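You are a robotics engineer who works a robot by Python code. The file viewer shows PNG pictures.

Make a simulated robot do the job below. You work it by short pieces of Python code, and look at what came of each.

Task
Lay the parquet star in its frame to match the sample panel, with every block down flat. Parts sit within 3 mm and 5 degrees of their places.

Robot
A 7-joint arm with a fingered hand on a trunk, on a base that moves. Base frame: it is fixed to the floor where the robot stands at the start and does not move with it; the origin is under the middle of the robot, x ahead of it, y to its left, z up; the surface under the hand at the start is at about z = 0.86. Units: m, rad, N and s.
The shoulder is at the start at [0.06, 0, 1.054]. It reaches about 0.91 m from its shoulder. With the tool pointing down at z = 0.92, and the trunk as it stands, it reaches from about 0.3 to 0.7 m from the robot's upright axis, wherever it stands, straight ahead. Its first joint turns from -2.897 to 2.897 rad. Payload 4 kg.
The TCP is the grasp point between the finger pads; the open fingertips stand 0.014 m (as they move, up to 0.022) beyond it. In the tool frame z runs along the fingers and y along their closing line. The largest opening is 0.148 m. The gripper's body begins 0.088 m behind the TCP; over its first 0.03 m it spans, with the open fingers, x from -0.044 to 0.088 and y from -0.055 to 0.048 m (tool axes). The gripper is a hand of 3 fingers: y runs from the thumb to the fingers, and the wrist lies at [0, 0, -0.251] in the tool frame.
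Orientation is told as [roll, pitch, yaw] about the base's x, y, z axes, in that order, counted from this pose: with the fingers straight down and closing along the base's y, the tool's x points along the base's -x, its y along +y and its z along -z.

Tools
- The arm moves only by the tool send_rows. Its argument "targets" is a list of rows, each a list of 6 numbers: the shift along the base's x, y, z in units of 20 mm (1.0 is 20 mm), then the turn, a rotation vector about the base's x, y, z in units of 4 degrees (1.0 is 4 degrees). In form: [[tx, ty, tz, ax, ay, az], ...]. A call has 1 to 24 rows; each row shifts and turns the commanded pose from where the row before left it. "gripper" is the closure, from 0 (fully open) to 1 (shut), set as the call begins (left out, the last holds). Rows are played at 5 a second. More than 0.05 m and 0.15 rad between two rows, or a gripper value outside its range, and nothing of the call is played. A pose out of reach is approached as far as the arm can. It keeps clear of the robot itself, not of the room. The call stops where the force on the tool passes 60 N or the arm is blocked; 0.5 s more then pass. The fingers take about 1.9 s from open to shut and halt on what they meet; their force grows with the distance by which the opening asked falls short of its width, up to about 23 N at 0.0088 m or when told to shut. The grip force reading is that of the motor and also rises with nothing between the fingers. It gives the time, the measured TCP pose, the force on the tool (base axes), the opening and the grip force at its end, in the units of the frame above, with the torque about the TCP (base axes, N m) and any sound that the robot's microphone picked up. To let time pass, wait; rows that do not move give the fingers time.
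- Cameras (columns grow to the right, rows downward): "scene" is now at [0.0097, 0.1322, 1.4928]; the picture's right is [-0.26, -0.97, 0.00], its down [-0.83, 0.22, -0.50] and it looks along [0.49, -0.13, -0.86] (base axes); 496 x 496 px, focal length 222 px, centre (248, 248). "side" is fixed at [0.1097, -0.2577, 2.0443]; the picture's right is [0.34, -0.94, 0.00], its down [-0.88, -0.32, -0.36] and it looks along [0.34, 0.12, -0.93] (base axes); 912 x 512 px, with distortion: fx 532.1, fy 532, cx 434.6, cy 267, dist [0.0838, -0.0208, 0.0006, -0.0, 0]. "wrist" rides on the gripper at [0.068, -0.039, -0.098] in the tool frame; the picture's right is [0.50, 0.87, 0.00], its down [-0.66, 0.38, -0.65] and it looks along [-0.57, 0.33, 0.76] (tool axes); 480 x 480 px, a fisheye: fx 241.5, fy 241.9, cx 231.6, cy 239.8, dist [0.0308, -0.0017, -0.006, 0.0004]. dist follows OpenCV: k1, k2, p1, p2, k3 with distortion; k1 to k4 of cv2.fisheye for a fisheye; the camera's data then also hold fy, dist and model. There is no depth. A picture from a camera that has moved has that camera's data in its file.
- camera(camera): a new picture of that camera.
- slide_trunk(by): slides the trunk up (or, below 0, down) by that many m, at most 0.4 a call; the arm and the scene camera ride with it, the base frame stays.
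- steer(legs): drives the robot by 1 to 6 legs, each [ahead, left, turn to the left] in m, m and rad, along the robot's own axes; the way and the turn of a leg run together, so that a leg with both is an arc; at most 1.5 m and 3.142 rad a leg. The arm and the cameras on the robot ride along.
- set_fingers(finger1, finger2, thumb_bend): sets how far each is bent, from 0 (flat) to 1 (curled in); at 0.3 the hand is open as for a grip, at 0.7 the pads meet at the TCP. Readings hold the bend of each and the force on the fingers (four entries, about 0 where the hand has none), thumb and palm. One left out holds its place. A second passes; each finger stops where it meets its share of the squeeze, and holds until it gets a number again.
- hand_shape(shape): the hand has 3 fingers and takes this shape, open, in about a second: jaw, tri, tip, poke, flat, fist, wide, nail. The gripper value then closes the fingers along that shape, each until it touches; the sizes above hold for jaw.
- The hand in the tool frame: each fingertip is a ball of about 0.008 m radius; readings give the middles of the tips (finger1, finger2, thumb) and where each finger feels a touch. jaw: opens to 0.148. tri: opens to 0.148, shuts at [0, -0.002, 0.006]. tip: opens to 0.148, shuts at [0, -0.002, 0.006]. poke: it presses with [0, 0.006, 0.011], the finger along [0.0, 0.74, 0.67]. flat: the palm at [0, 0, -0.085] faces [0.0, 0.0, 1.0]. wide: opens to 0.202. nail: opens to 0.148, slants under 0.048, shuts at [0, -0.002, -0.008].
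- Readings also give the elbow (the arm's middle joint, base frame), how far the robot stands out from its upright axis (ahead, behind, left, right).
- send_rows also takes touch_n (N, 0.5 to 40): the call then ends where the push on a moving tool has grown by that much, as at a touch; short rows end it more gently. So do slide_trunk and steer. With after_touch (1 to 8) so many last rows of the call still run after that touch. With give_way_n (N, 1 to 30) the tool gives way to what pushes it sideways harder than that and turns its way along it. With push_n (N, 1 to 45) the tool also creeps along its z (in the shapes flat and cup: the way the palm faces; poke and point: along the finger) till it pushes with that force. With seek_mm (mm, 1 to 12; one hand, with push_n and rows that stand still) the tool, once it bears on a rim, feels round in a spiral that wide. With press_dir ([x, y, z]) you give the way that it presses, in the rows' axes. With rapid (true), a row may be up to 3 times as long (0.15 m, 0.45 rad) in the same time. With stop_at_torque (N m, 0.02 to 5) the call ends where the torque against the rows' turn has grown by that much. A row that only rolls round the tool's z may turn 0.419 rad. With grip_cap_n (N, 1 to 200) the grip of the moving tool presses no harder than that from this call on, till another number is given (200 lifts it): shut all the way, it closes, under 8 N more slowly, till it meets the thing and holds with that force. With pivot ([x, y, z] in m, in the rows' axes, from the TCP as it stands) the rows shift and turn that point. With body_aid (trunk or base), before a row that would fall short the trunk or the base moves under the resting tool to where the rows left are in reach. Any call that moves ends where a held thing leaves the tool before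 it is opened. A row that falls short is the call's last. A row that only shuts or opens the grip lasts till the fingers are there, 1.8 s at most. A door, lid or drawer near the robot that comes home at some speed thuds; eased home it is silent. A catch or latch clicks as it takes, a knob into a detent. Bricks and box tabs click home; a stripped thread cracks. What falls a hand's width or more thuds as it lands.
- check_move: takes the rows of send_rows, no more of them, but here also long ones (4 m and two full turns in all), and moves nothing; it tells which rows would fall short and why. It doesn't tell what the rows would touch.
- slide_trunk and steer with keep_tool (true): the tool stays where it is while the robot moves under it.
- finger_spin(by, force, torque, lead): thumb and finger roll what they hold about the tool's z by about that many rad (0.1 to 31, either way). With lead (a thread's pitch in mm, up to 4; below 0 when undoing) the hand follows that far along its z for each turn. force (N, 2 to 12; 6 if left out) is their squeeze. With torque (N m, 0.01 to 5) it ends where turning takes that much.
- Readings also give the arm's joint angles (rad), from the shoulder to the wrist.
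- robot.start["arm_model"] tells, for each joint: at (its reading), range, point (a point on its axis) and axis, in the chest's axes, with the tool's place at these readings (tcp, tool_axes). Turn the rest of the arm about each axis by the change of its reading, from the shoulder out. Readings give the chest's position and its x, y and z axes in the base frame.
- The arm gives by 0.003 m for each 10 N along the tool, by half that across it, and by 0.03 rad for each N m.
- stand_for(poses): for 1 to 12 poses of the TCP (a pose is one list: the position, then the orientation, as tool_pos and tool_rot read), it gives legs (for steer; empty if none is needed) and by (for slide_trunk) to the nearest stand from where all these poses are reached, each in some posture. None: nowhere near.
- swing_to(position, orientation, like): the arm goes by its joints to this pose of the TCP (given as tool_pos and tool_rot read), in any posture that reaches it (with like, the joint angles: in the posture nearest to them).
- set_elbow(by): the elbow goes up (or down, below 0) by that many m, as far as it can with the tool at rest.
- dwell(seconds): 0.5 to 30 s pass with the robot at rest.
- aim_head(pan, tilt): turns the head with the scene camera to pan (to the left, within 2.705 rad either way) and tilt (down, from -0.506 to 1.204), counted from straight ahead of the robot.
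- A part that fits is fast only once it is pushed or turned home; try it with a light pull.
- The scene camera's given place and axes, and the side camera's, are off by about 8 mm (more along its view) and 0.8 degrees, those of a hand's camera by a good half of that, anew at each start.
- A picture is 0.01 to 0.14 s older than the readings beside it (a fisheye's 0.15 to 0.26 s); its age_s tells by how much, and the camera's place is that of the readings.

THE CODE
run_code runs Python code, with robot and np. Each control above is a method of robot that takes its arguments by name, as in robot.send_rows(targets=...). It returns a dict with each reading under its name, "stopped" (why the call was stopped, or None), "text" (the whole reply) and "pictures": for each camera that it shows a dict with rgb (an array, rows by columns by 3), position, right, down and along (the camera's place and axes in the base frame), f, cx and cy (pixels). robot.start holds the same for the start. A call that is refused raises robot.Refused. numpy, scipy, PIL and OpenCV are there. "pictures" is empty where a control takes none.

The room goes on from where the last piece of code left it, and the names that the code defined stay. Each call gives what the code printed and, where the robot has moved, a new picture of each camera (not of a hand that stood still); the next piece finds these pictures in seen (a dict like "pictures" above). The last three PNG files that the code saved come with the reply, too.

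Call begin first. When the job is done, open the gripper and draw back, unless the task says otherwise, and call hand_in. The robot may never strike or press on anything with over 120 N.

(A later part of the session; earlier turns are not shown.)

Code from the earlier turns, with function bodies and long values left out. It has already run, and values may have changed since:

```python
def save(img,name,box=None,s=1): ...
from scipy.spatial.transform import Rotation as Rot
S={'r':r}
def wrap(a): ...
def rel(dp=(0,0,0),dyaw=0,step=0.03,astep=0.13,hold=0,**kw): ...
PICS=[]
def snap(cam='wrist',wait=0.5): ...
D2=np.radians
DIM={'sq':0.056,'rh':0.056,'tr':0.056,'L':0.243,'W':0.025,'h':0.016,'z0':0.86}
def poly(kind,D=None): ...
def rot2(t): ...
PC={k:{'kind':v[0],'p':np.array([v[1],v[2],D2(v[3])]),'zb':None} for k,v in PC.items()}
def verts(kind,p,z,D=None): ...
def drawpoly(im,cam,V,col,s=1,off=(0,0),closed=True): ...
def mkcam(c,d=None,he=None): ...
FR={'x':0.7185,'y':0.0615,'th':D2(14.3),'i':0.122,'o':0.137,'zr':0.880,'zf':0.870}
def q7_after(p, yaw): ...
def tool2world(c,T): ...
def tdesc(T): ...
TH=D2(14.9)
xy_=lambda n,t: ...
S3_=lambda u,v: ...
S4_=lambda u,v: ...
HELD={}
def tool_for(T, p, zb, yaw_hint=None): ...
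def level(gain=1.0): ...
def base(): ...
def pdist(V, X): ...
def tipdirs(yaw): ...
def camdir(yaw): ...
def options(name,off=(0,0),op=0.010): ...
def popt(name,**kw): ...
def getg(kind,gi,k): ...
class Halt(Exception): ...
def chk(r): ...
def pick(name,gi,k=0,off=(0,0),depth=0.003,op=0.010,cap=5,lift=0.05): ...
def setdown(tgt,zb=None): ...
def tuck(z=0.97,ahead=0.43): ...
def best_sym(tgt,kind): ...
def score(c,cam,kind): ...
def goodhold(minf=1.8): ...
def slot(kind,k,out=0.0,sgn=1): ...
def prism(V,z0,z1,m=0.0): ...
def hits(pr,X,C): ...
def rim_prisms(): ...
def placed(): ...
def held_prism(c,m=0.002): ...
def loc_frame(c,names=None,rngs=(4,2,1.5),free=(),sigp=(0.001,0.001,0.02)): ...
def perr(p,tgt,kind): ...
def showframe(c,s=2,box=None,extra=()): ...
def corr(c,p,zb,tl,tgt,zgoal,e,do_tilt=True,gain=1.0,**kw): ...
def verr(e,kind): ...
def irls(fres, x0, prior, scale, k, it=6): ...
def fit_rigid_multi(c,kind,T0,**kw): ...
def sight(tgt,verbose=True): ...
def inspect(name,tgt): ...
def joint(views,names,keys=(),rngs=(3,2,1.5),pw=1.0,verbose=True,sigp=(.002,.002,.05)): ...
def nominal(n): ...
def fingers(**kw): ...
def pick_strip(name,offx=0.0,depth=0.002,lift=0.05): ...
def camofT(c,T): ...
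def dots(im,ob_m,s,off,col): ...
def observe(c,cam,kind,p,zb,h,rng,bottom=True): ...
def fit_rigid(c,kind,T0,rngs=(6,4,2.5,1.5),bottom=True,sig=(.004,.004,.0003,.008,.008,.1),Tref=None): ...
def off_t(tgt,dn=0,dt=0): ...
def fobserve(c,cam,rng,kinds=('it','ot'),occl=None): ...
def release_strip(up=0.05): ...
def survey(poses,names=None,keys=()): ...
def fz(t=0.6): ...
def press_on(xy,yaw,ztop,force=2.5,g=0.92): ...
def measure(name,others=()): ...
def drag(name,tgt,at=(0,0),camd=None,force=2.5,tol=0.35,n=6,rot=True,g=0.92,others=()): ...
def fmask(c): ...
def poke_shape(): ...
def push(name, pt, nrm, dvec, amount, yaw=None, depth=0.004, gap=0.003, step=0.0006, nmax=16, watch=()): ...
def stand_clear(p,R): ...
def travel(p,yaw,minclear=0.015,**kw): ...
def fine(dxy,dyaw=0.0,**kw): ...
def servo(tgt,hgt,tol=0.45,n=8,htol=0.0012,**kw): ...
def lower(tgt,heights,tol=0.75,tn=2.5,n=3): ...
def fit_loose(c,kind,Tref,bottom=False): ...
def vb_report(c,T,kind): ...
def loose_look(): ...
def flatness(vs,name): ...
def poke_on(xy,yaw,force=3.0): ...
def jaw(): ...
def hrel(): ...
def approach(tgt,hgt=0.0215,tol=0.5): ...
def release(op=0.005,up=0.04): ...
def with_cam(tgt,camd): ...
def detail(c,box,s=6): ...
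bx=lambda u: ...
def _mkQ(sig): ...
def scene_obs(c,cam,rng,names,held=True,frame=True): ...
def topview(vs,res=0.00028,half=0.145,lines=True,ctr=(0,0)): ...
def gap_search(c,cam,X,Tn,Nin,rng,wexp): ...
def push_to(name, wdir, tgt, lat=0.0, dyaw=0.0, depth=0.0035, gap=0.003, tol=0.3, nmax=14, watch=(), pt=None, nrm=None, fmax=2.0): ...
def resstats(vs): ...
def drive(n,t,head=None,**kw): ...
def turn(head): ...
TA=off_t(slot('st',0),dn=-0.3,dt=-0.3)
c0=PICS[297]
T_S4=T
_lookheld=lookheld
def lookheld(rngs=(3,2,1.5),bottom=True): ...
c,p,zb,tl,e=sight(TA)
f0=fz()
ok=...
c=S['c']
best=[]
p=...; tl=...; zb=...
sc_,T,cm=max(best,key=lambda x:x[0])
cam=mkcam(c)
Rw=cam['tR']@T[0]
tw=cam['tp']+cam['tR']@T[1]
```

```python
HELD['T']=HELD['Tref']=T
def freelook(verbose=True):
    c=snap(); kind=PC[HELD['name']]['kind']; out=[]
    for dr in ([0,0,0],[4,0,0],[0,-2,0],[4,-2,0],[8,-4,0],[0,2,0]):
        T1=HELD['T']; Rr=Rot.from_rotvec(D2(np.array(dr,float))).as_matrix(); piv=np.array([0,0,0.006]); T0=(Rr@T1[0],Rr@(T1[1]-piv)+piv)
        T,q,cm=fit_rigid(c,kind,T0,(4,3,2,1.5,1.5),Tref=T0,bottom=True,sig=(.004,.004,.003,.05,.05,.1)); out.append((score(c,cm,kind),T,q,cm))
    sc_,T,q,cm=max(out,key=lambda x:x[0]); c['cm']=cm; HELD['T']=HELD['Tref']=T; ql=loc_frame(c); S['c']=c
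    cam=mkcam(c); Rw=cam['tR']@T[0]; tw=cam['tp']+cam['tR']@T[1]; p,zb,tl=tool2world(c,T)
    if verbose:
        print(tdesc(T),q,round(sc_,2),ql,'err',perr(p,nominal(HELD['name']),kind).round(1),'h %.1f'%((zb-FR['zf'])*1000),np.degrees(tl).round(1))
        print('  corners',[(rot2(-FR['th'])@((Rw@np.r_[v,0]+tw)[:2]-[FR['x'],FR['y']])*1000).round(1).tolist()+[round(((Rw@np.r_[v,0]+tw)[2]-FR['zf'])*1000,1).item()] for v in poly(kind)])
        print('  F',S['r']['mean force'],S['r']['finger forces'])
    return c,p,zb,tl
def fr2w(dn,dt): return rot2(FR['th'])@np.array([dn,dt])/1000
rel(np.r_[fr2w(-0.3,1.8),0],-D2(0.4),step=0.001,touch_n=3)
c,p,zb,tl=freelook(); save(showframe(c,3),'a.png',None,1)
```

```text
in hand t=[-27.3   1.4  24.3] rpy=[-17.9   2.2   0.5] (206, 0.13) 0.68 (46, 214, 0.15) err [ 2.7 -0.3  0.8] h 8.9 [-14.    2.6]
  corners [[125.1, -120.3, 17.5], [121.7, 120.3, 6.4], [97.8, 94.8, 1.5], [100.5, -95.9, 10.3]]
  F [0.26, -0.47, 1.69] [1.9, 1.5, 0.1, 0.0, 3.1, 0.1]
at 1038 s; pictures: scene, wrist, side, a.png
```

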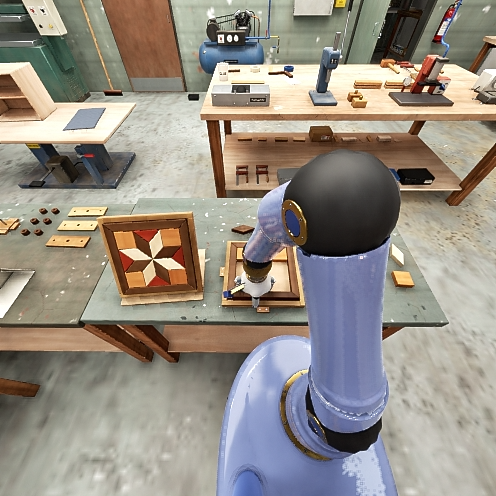

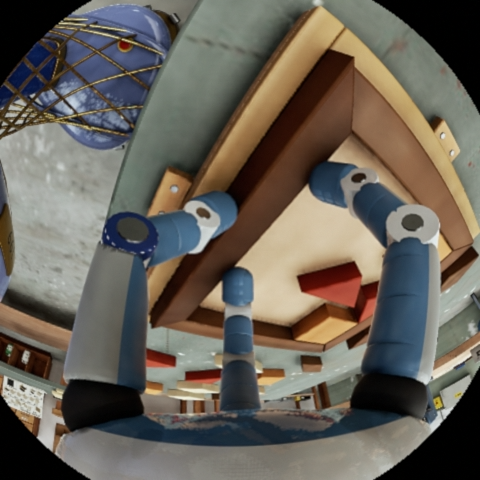

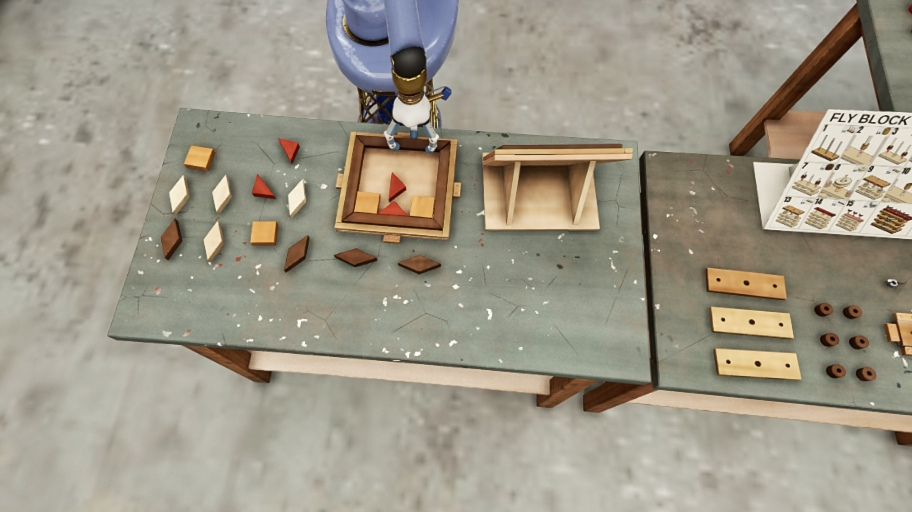

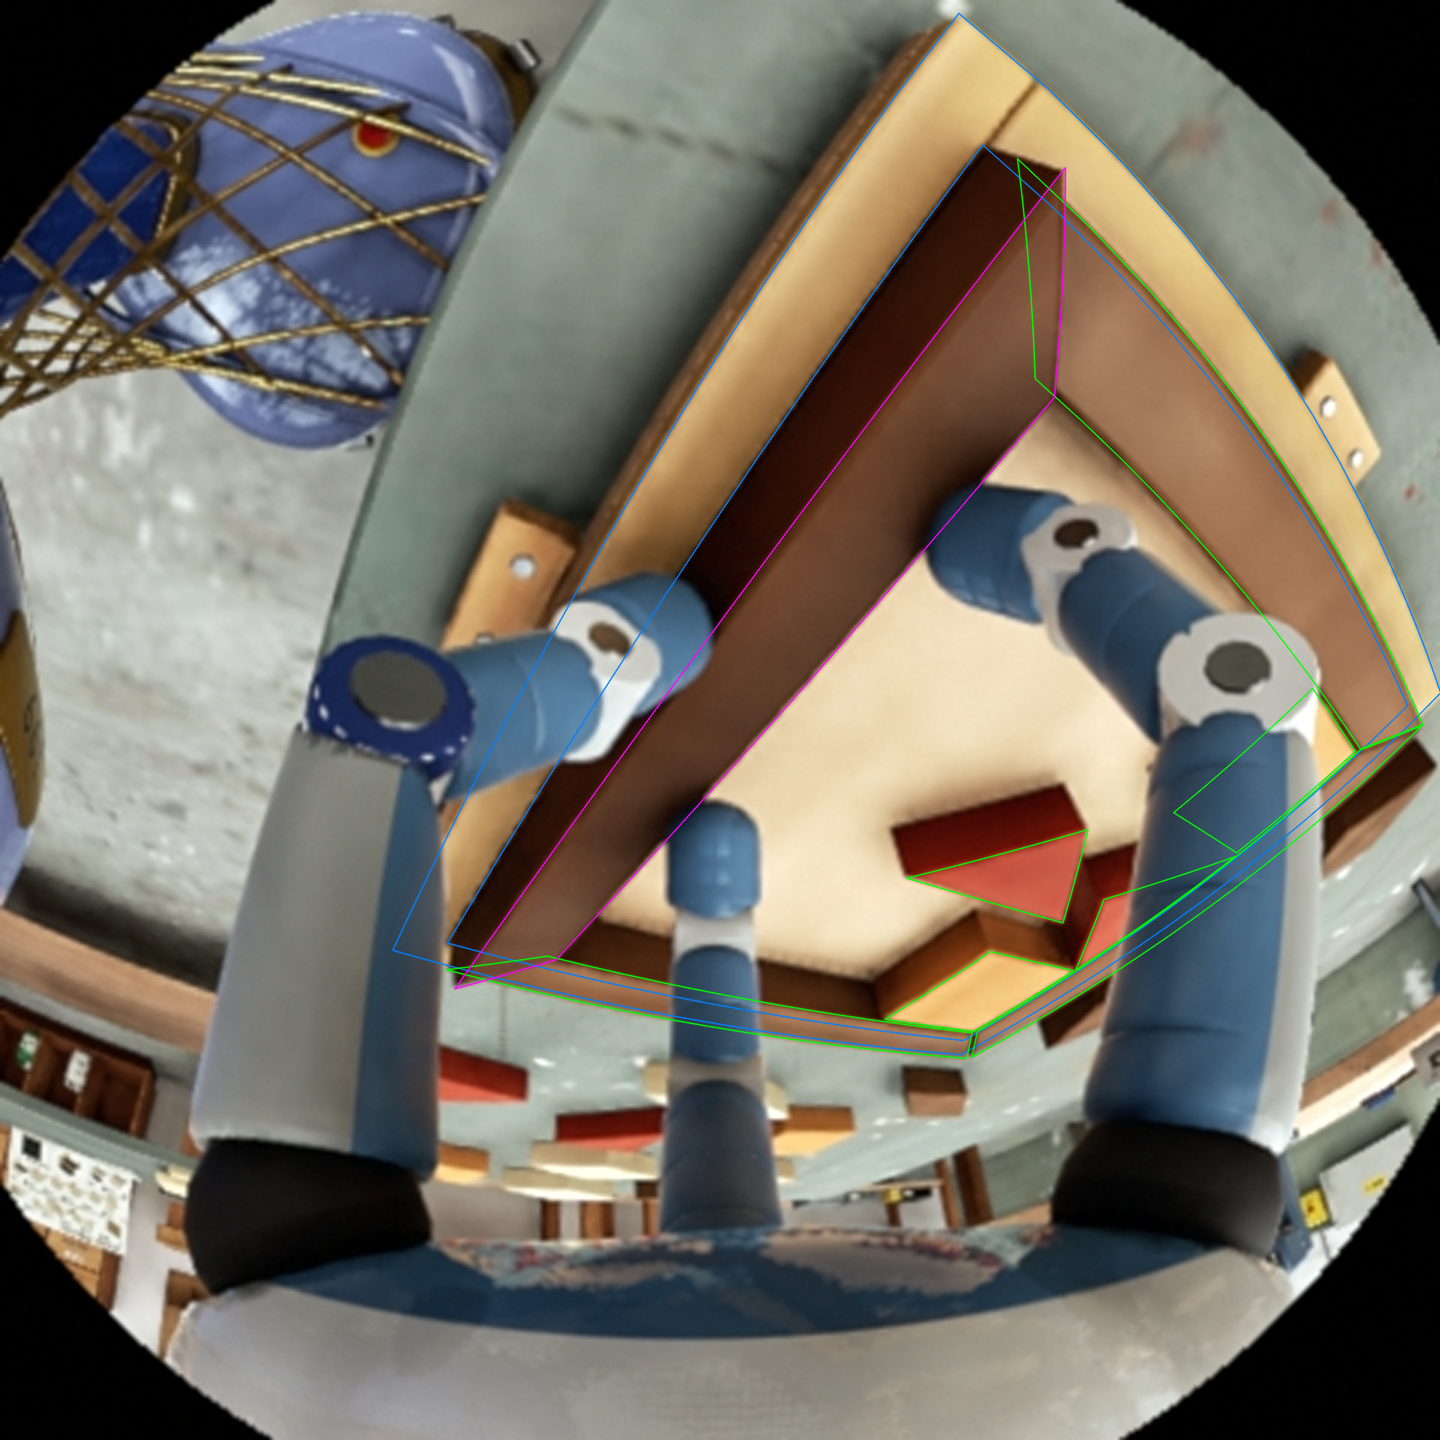

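```python
print(S['r']['bend'])
fingers(thumb_bend=0.655); print(S['r']['bend'],S['r']['finger forces'])
c,p,zb,tl=freelook()
fingers(thumb_bend=0.62); print(S['r']['bend'],S['r']['finger forces'])
c,p,zb,tl=freelook()
save(showframe(c,3),'a.png',None,1)
```

```text
[0.49, 0.49, 0.67]
[0.49, 0.49, 0.65] [0.8, 1.1, 0.0, 0.1, 0.0, 0.0]
in hand t=[-27.4  -0.2  22.9] rpy=[-19.4   2.4   1.2] (214, 0.21) 0.7 (46, 212, 0.14) err [ 3.9 -0.1  1.5] h 10.1 [-15.5   2.8]
  corners [[127.7, -119.9, 19.2], [121.3, 120.6, 7.6], [97.9, 94.7, 2.1], [103.0, -95.9, 11.4]]
  F [-1.74, -0.67, 1.1] [0.8, 1.2, 0.1, 0.0, 0.1, 0.0]
[0.49, 0.49, 0.62] [0.5, 1.2, 0.0, 0.0, 0.0, 0.0]
in hand t=[-27.6  -0.4  22.6] rpy=[-19.7   2.5   1.6] (247, 0.21) 0.74 (54, 223, 0.15) err [4.  0.  1.5] h 10.3 [-15.8   2.8]
  corners [[127.8, -119.7, 19.6], [121.4, 120.8, 7.8], [98.1, 94.8, 2.2], [103.1, -95.8, 11.6]]
  F [-1.25, -0.71, 0.45] [0.6, 1.0, 0.0, 0.0, 0.1, 0.1]
at 1041 s; pictures: scene, wrist, side, a.png
```

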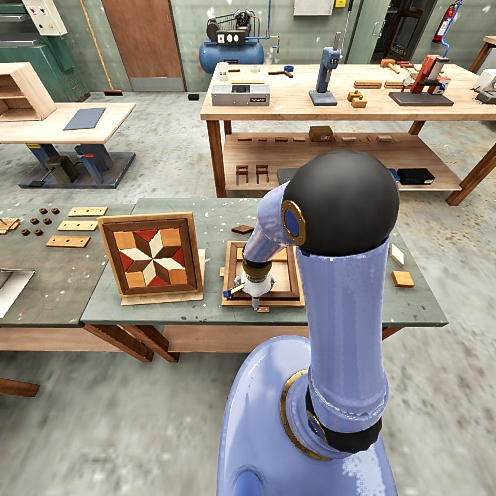

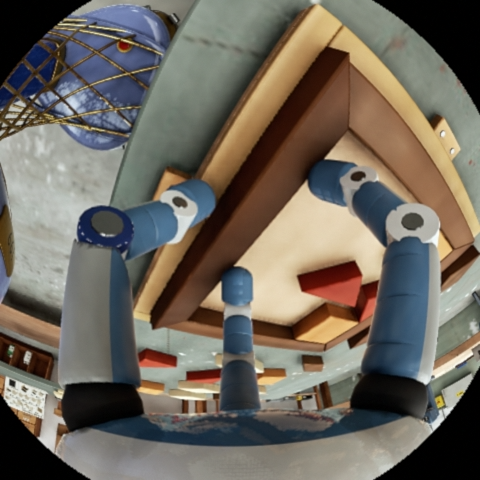

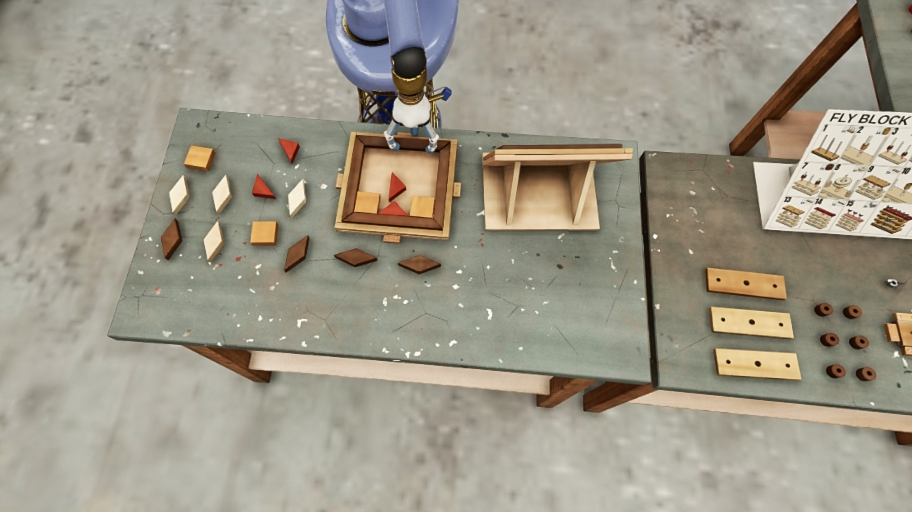

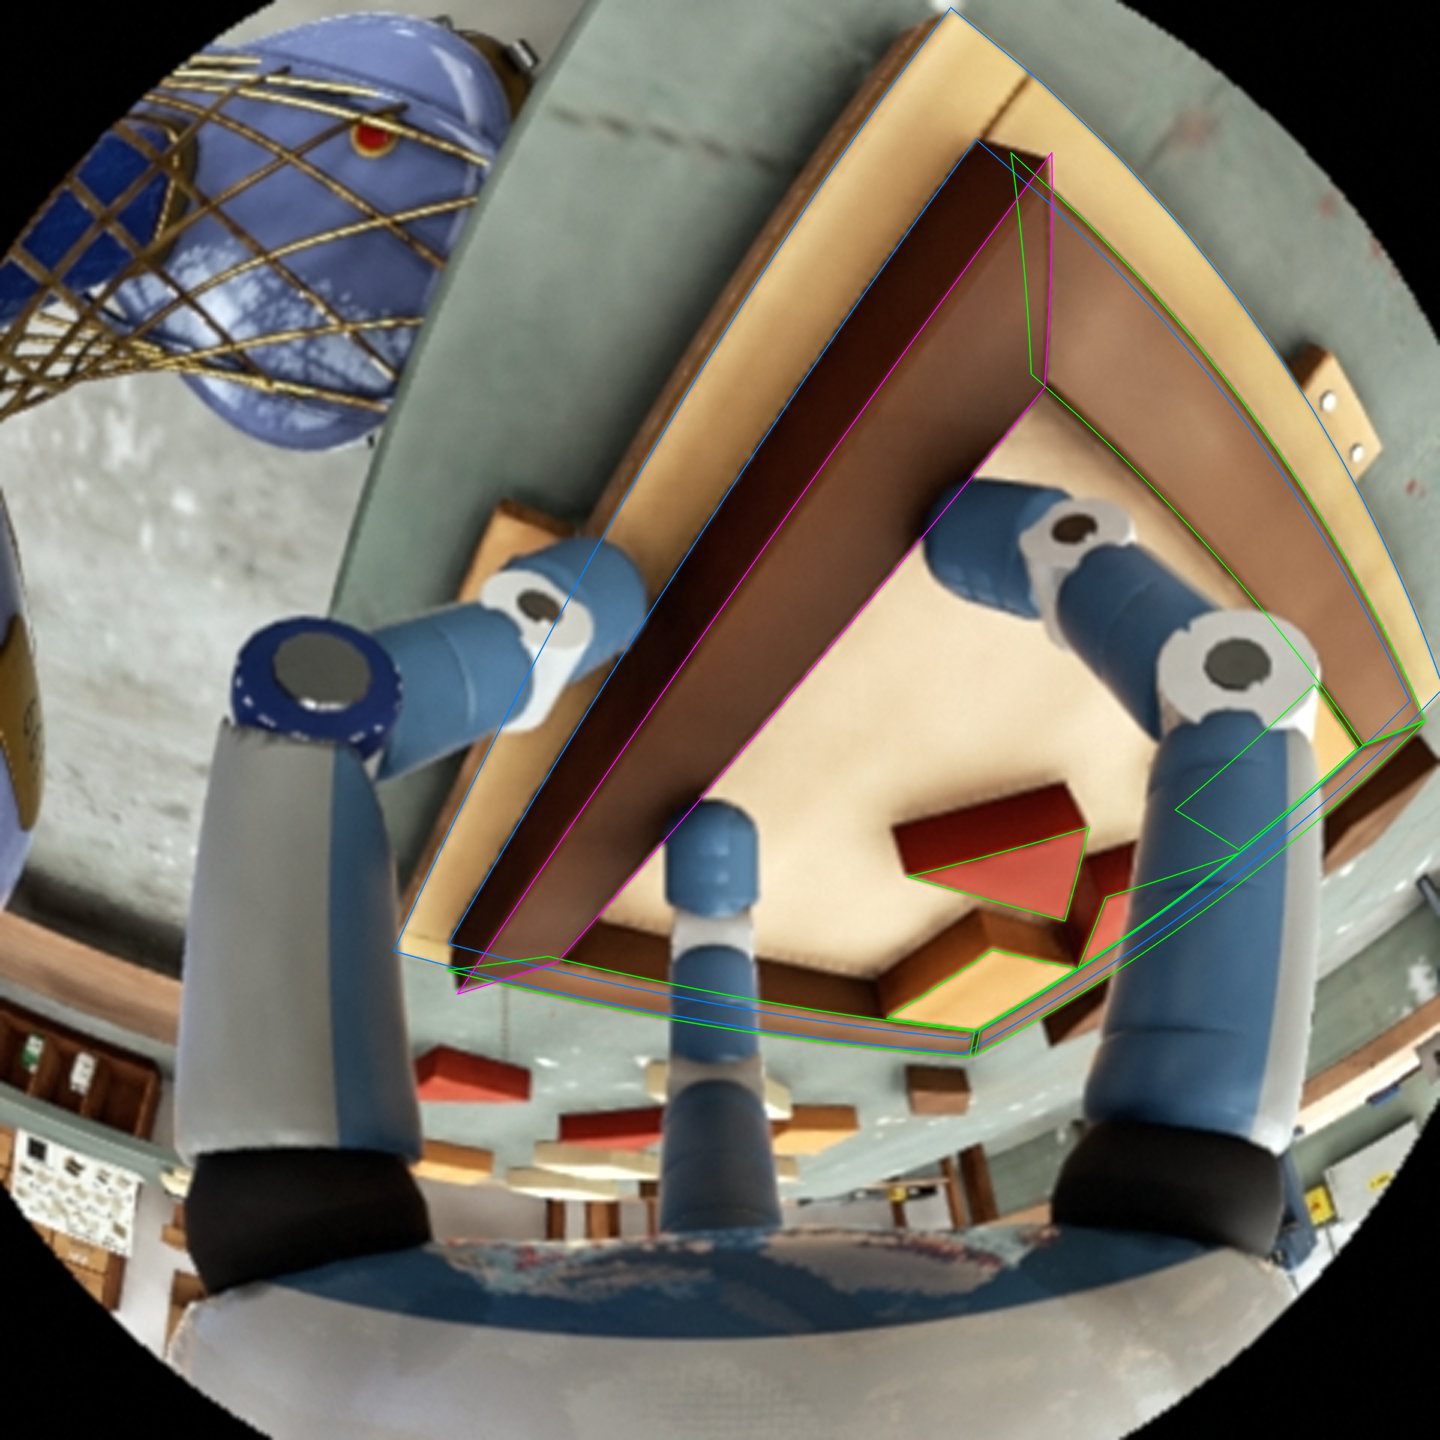

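```python
fingers(finger1=0.478,finger2=0.478); print(S['r']['bend'],S['r']['finger forces'])
c,p,zb,tl=freelook()
fingers(finger1=0.455,finger2=0.455); print(S['r']['bend'],S['r']['finger forces'])
c,p,zb,tl=freelook()
save(showframe(c,3),'a.png',None,1)
```

```text
[0.46, 0.47, 0.62] [0.1, 0.0, 0.0, 0.1, 0.2, 0.0]
in hand t=[-27.5  -0.1  22.4] rpy=[-19.4   2.5   1.6] (254, 0.23) 0.75 (54, 210, 0.15) err [4.1 0.  1.5] h 10.4 [-15.5   2.9]
  corners [[127.8, -119.7, 19.8], [121.6, 120.8, 7.7], [98.1, 94.8, 2.3], [103.1, -95.7, 11.8]]
  F [0.33, -0.2, -0.14] [0.0, 0.1, 0.1, 0.1, 0.0, 0.0]
[0.45, 0.45, 0.62] [0.0, 0.0, 0.0, 0.0, 0.0, 0.0]
in hand t=[-27.5  -0.1  22.4] rpy=[-19.5   2.5   1.6] (255, 0.24) 0.83 (54, 216, 0.16) err [4.1 0.  1.5] h 10.4 [-15.6   2.9]
  corners [[127.9, -119.7, 19.8], [121.5, 120.8, 7.7], [98.1, 94.8, 2.2], [103.2, -95.8, 11.8]]
  F [0.16, 0.26, -0.14] [0.1, 0.0, 0.0, 0.0, 0.0, 0.1]
at 1043 s; pictures: scene, wrist, side, a.png
```

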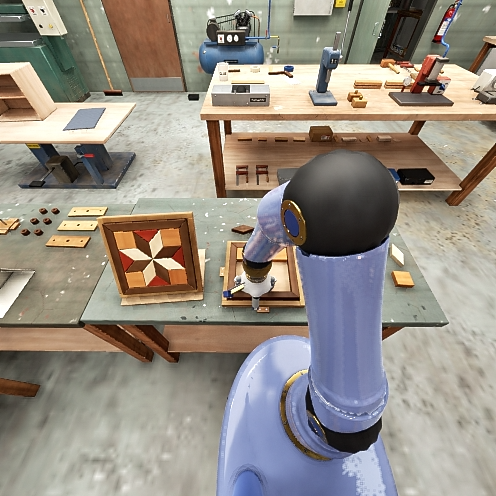

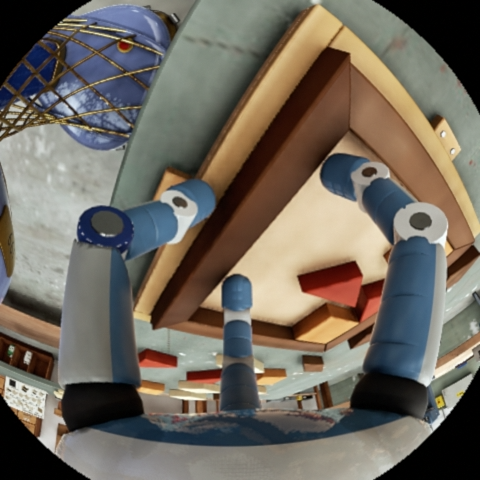

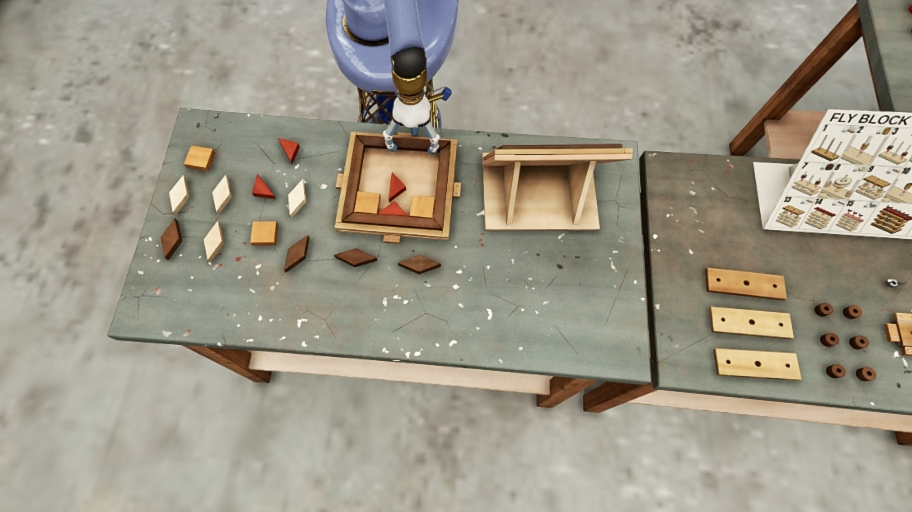

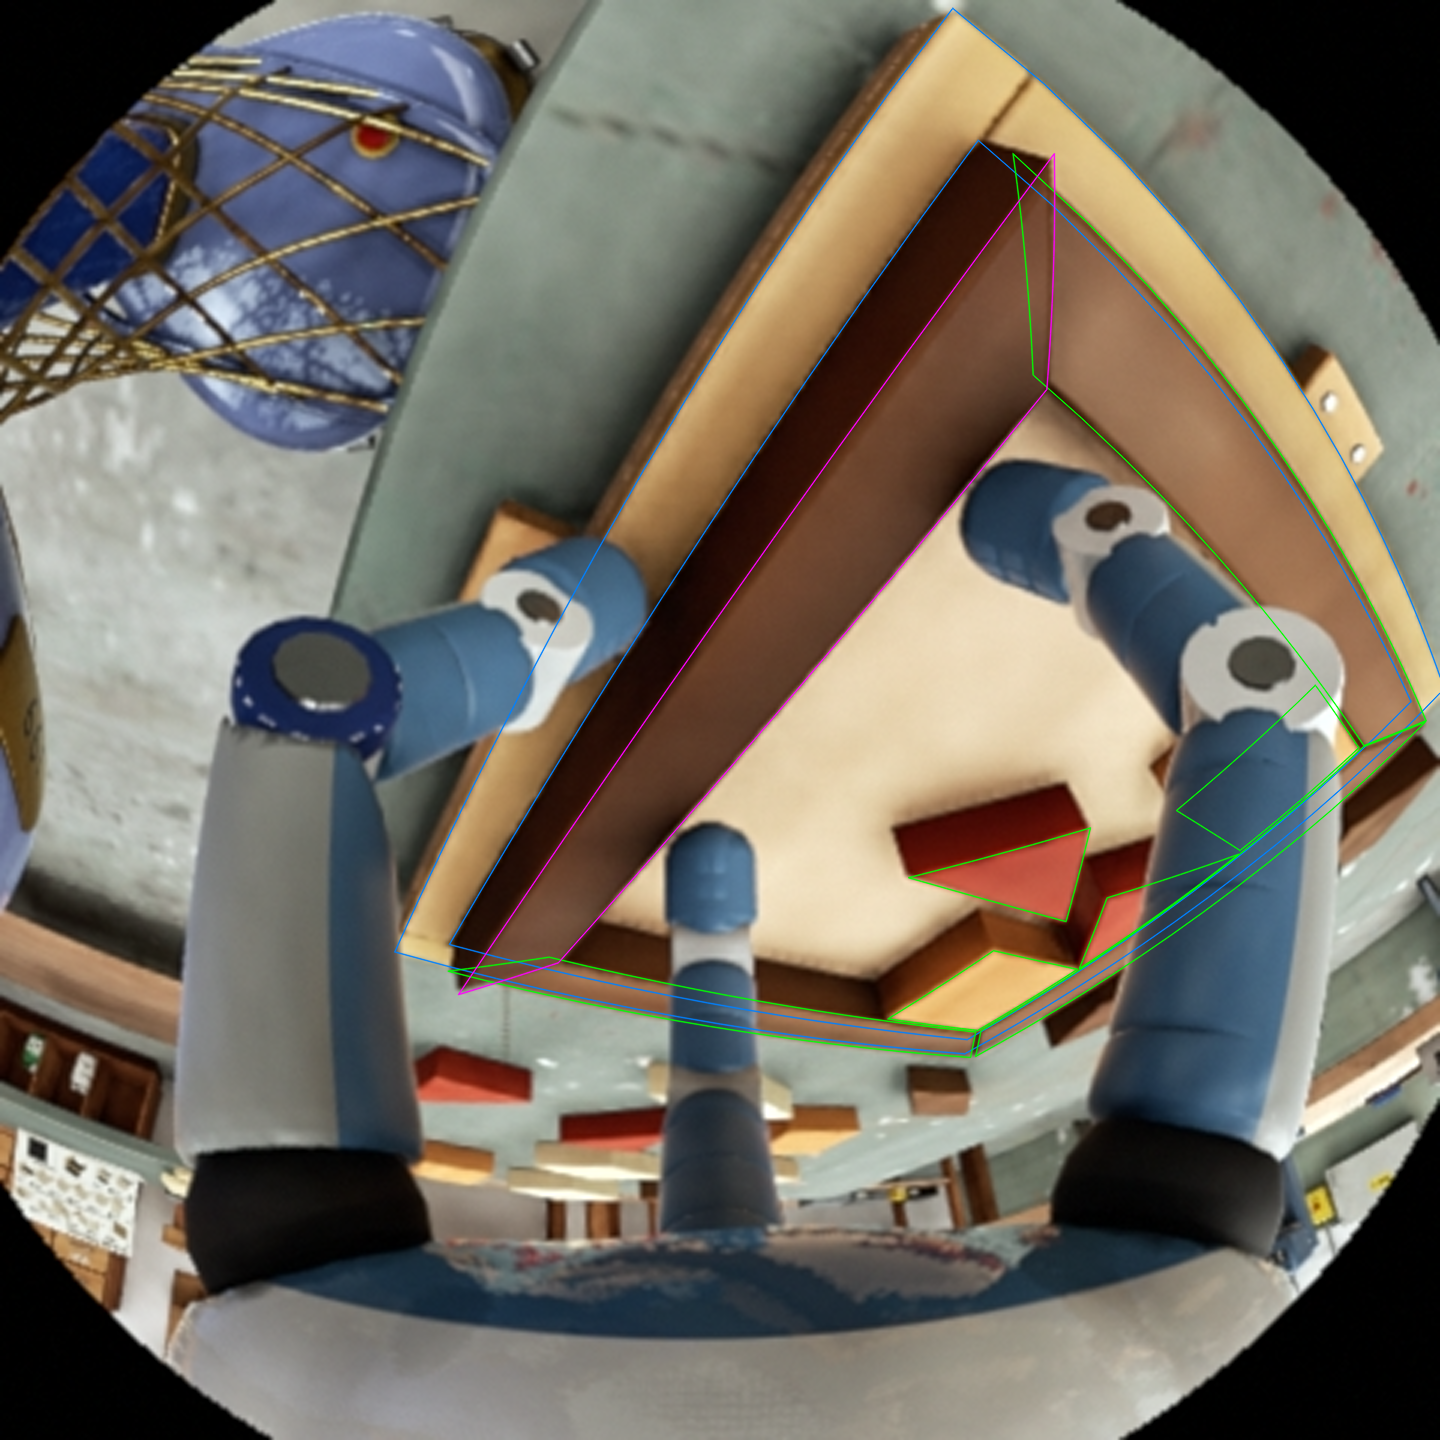

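```python
c=S['c']; cam=mkcam(c); TW=(cam['tR']@HELD['T'][0],cam['tp']+cam['tR']@HELD['T'][1]); HELD.clear()
chk(rel([0,0,0.012],step=0.004)); chk(rel([0,0,0.04],step=0.01)); jaw(); level()
vs=[]
for n,t,z,cd in [(0.79,-0.17,0.95,-60),(0.77,-0.17,0.95,-130),(0.78,-0.15,0.95,-180)]:
    yaw=wrap(D2(cd)+TH-np.arctan2(-0.041,-0.0623)); print(q7_after(xy_(n,t),yaw)); chk(travel(np.r_[xy_(n,t),z],yaw,gripper=0.0)); c=snap(); vs.append(c); print(loc_frame(c))
def w2t(c,TW):
    cam=mkcam(c); return cam['tR'].T@TW[0],cam['tR'].T@(TW[1]-cam['tp'])
def corners(c,T,kind):
    cam=mkcam(c); Rw=cam['tR']@T[0]; tw=cam['tp']+cam['tR']@T[1]
    return [(rot2(-FR['th'])@((Rw@np.r_[v,0]+tw)[:2]-[FR['x'],FR['y']])*1000).round(1).tolist()+[round(((Rw@np.r_[v,0]+tw)[2]-FR['zf'])*1000,1).item()] for v in poly(kind)]
for i,c in enumerate(vs):
    T0=w2t(c,TW); T,q,cm=fit_rigid(c,'st',T0,(6,4,3,2,1.5),sig=(.004,.004,.004,.08,.08,.1)); print(q,round(score(c,cm,'st'),2),corners(c,T,'st'))
    im=showframe(c,3); drawpoly(im,cm,verts('st',np.zeros(3),DIM['h']),(255,0,255),3,(0,0)); save(im,'v%d.png'%i,None,1)
```

```text
(np.float64(-0.053603345478151265), np.float64(0.4095282371944866))
(143, 287, 0.26)
(np.float64(-1.2213338218741827), np.float64(1.5944151881936377))
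(81, 315, 0.33)
(np.float64(-0.8729984478713475), np.float64(2.2495361004848466))
(57, 149, 0.19)
(291, 0.21) 0.78 [[122.2, -118.7, 8.7], [121.6, 122.1, 7.3], [97.7, 97.1, 0.4], [98.1, -93.8, 1.5]]
(272, 0.12) 0.78 [[122.7, -115.0, 10.6], [123.7, 125.8, 1.0], [99.0, 100.7, -2.7], [98.3, -90.1, 4.9]]
(268, 0.14) 0.82 [[122.4, -120.7, 9.9], [120.1, 120.2, 7.5], [95.8, 94.9, 2.8], [97.7, -96.0, 4.8]]
at 1054 s; pictures: scene, wrist, side, v0.png, v1.png, v2.png
```

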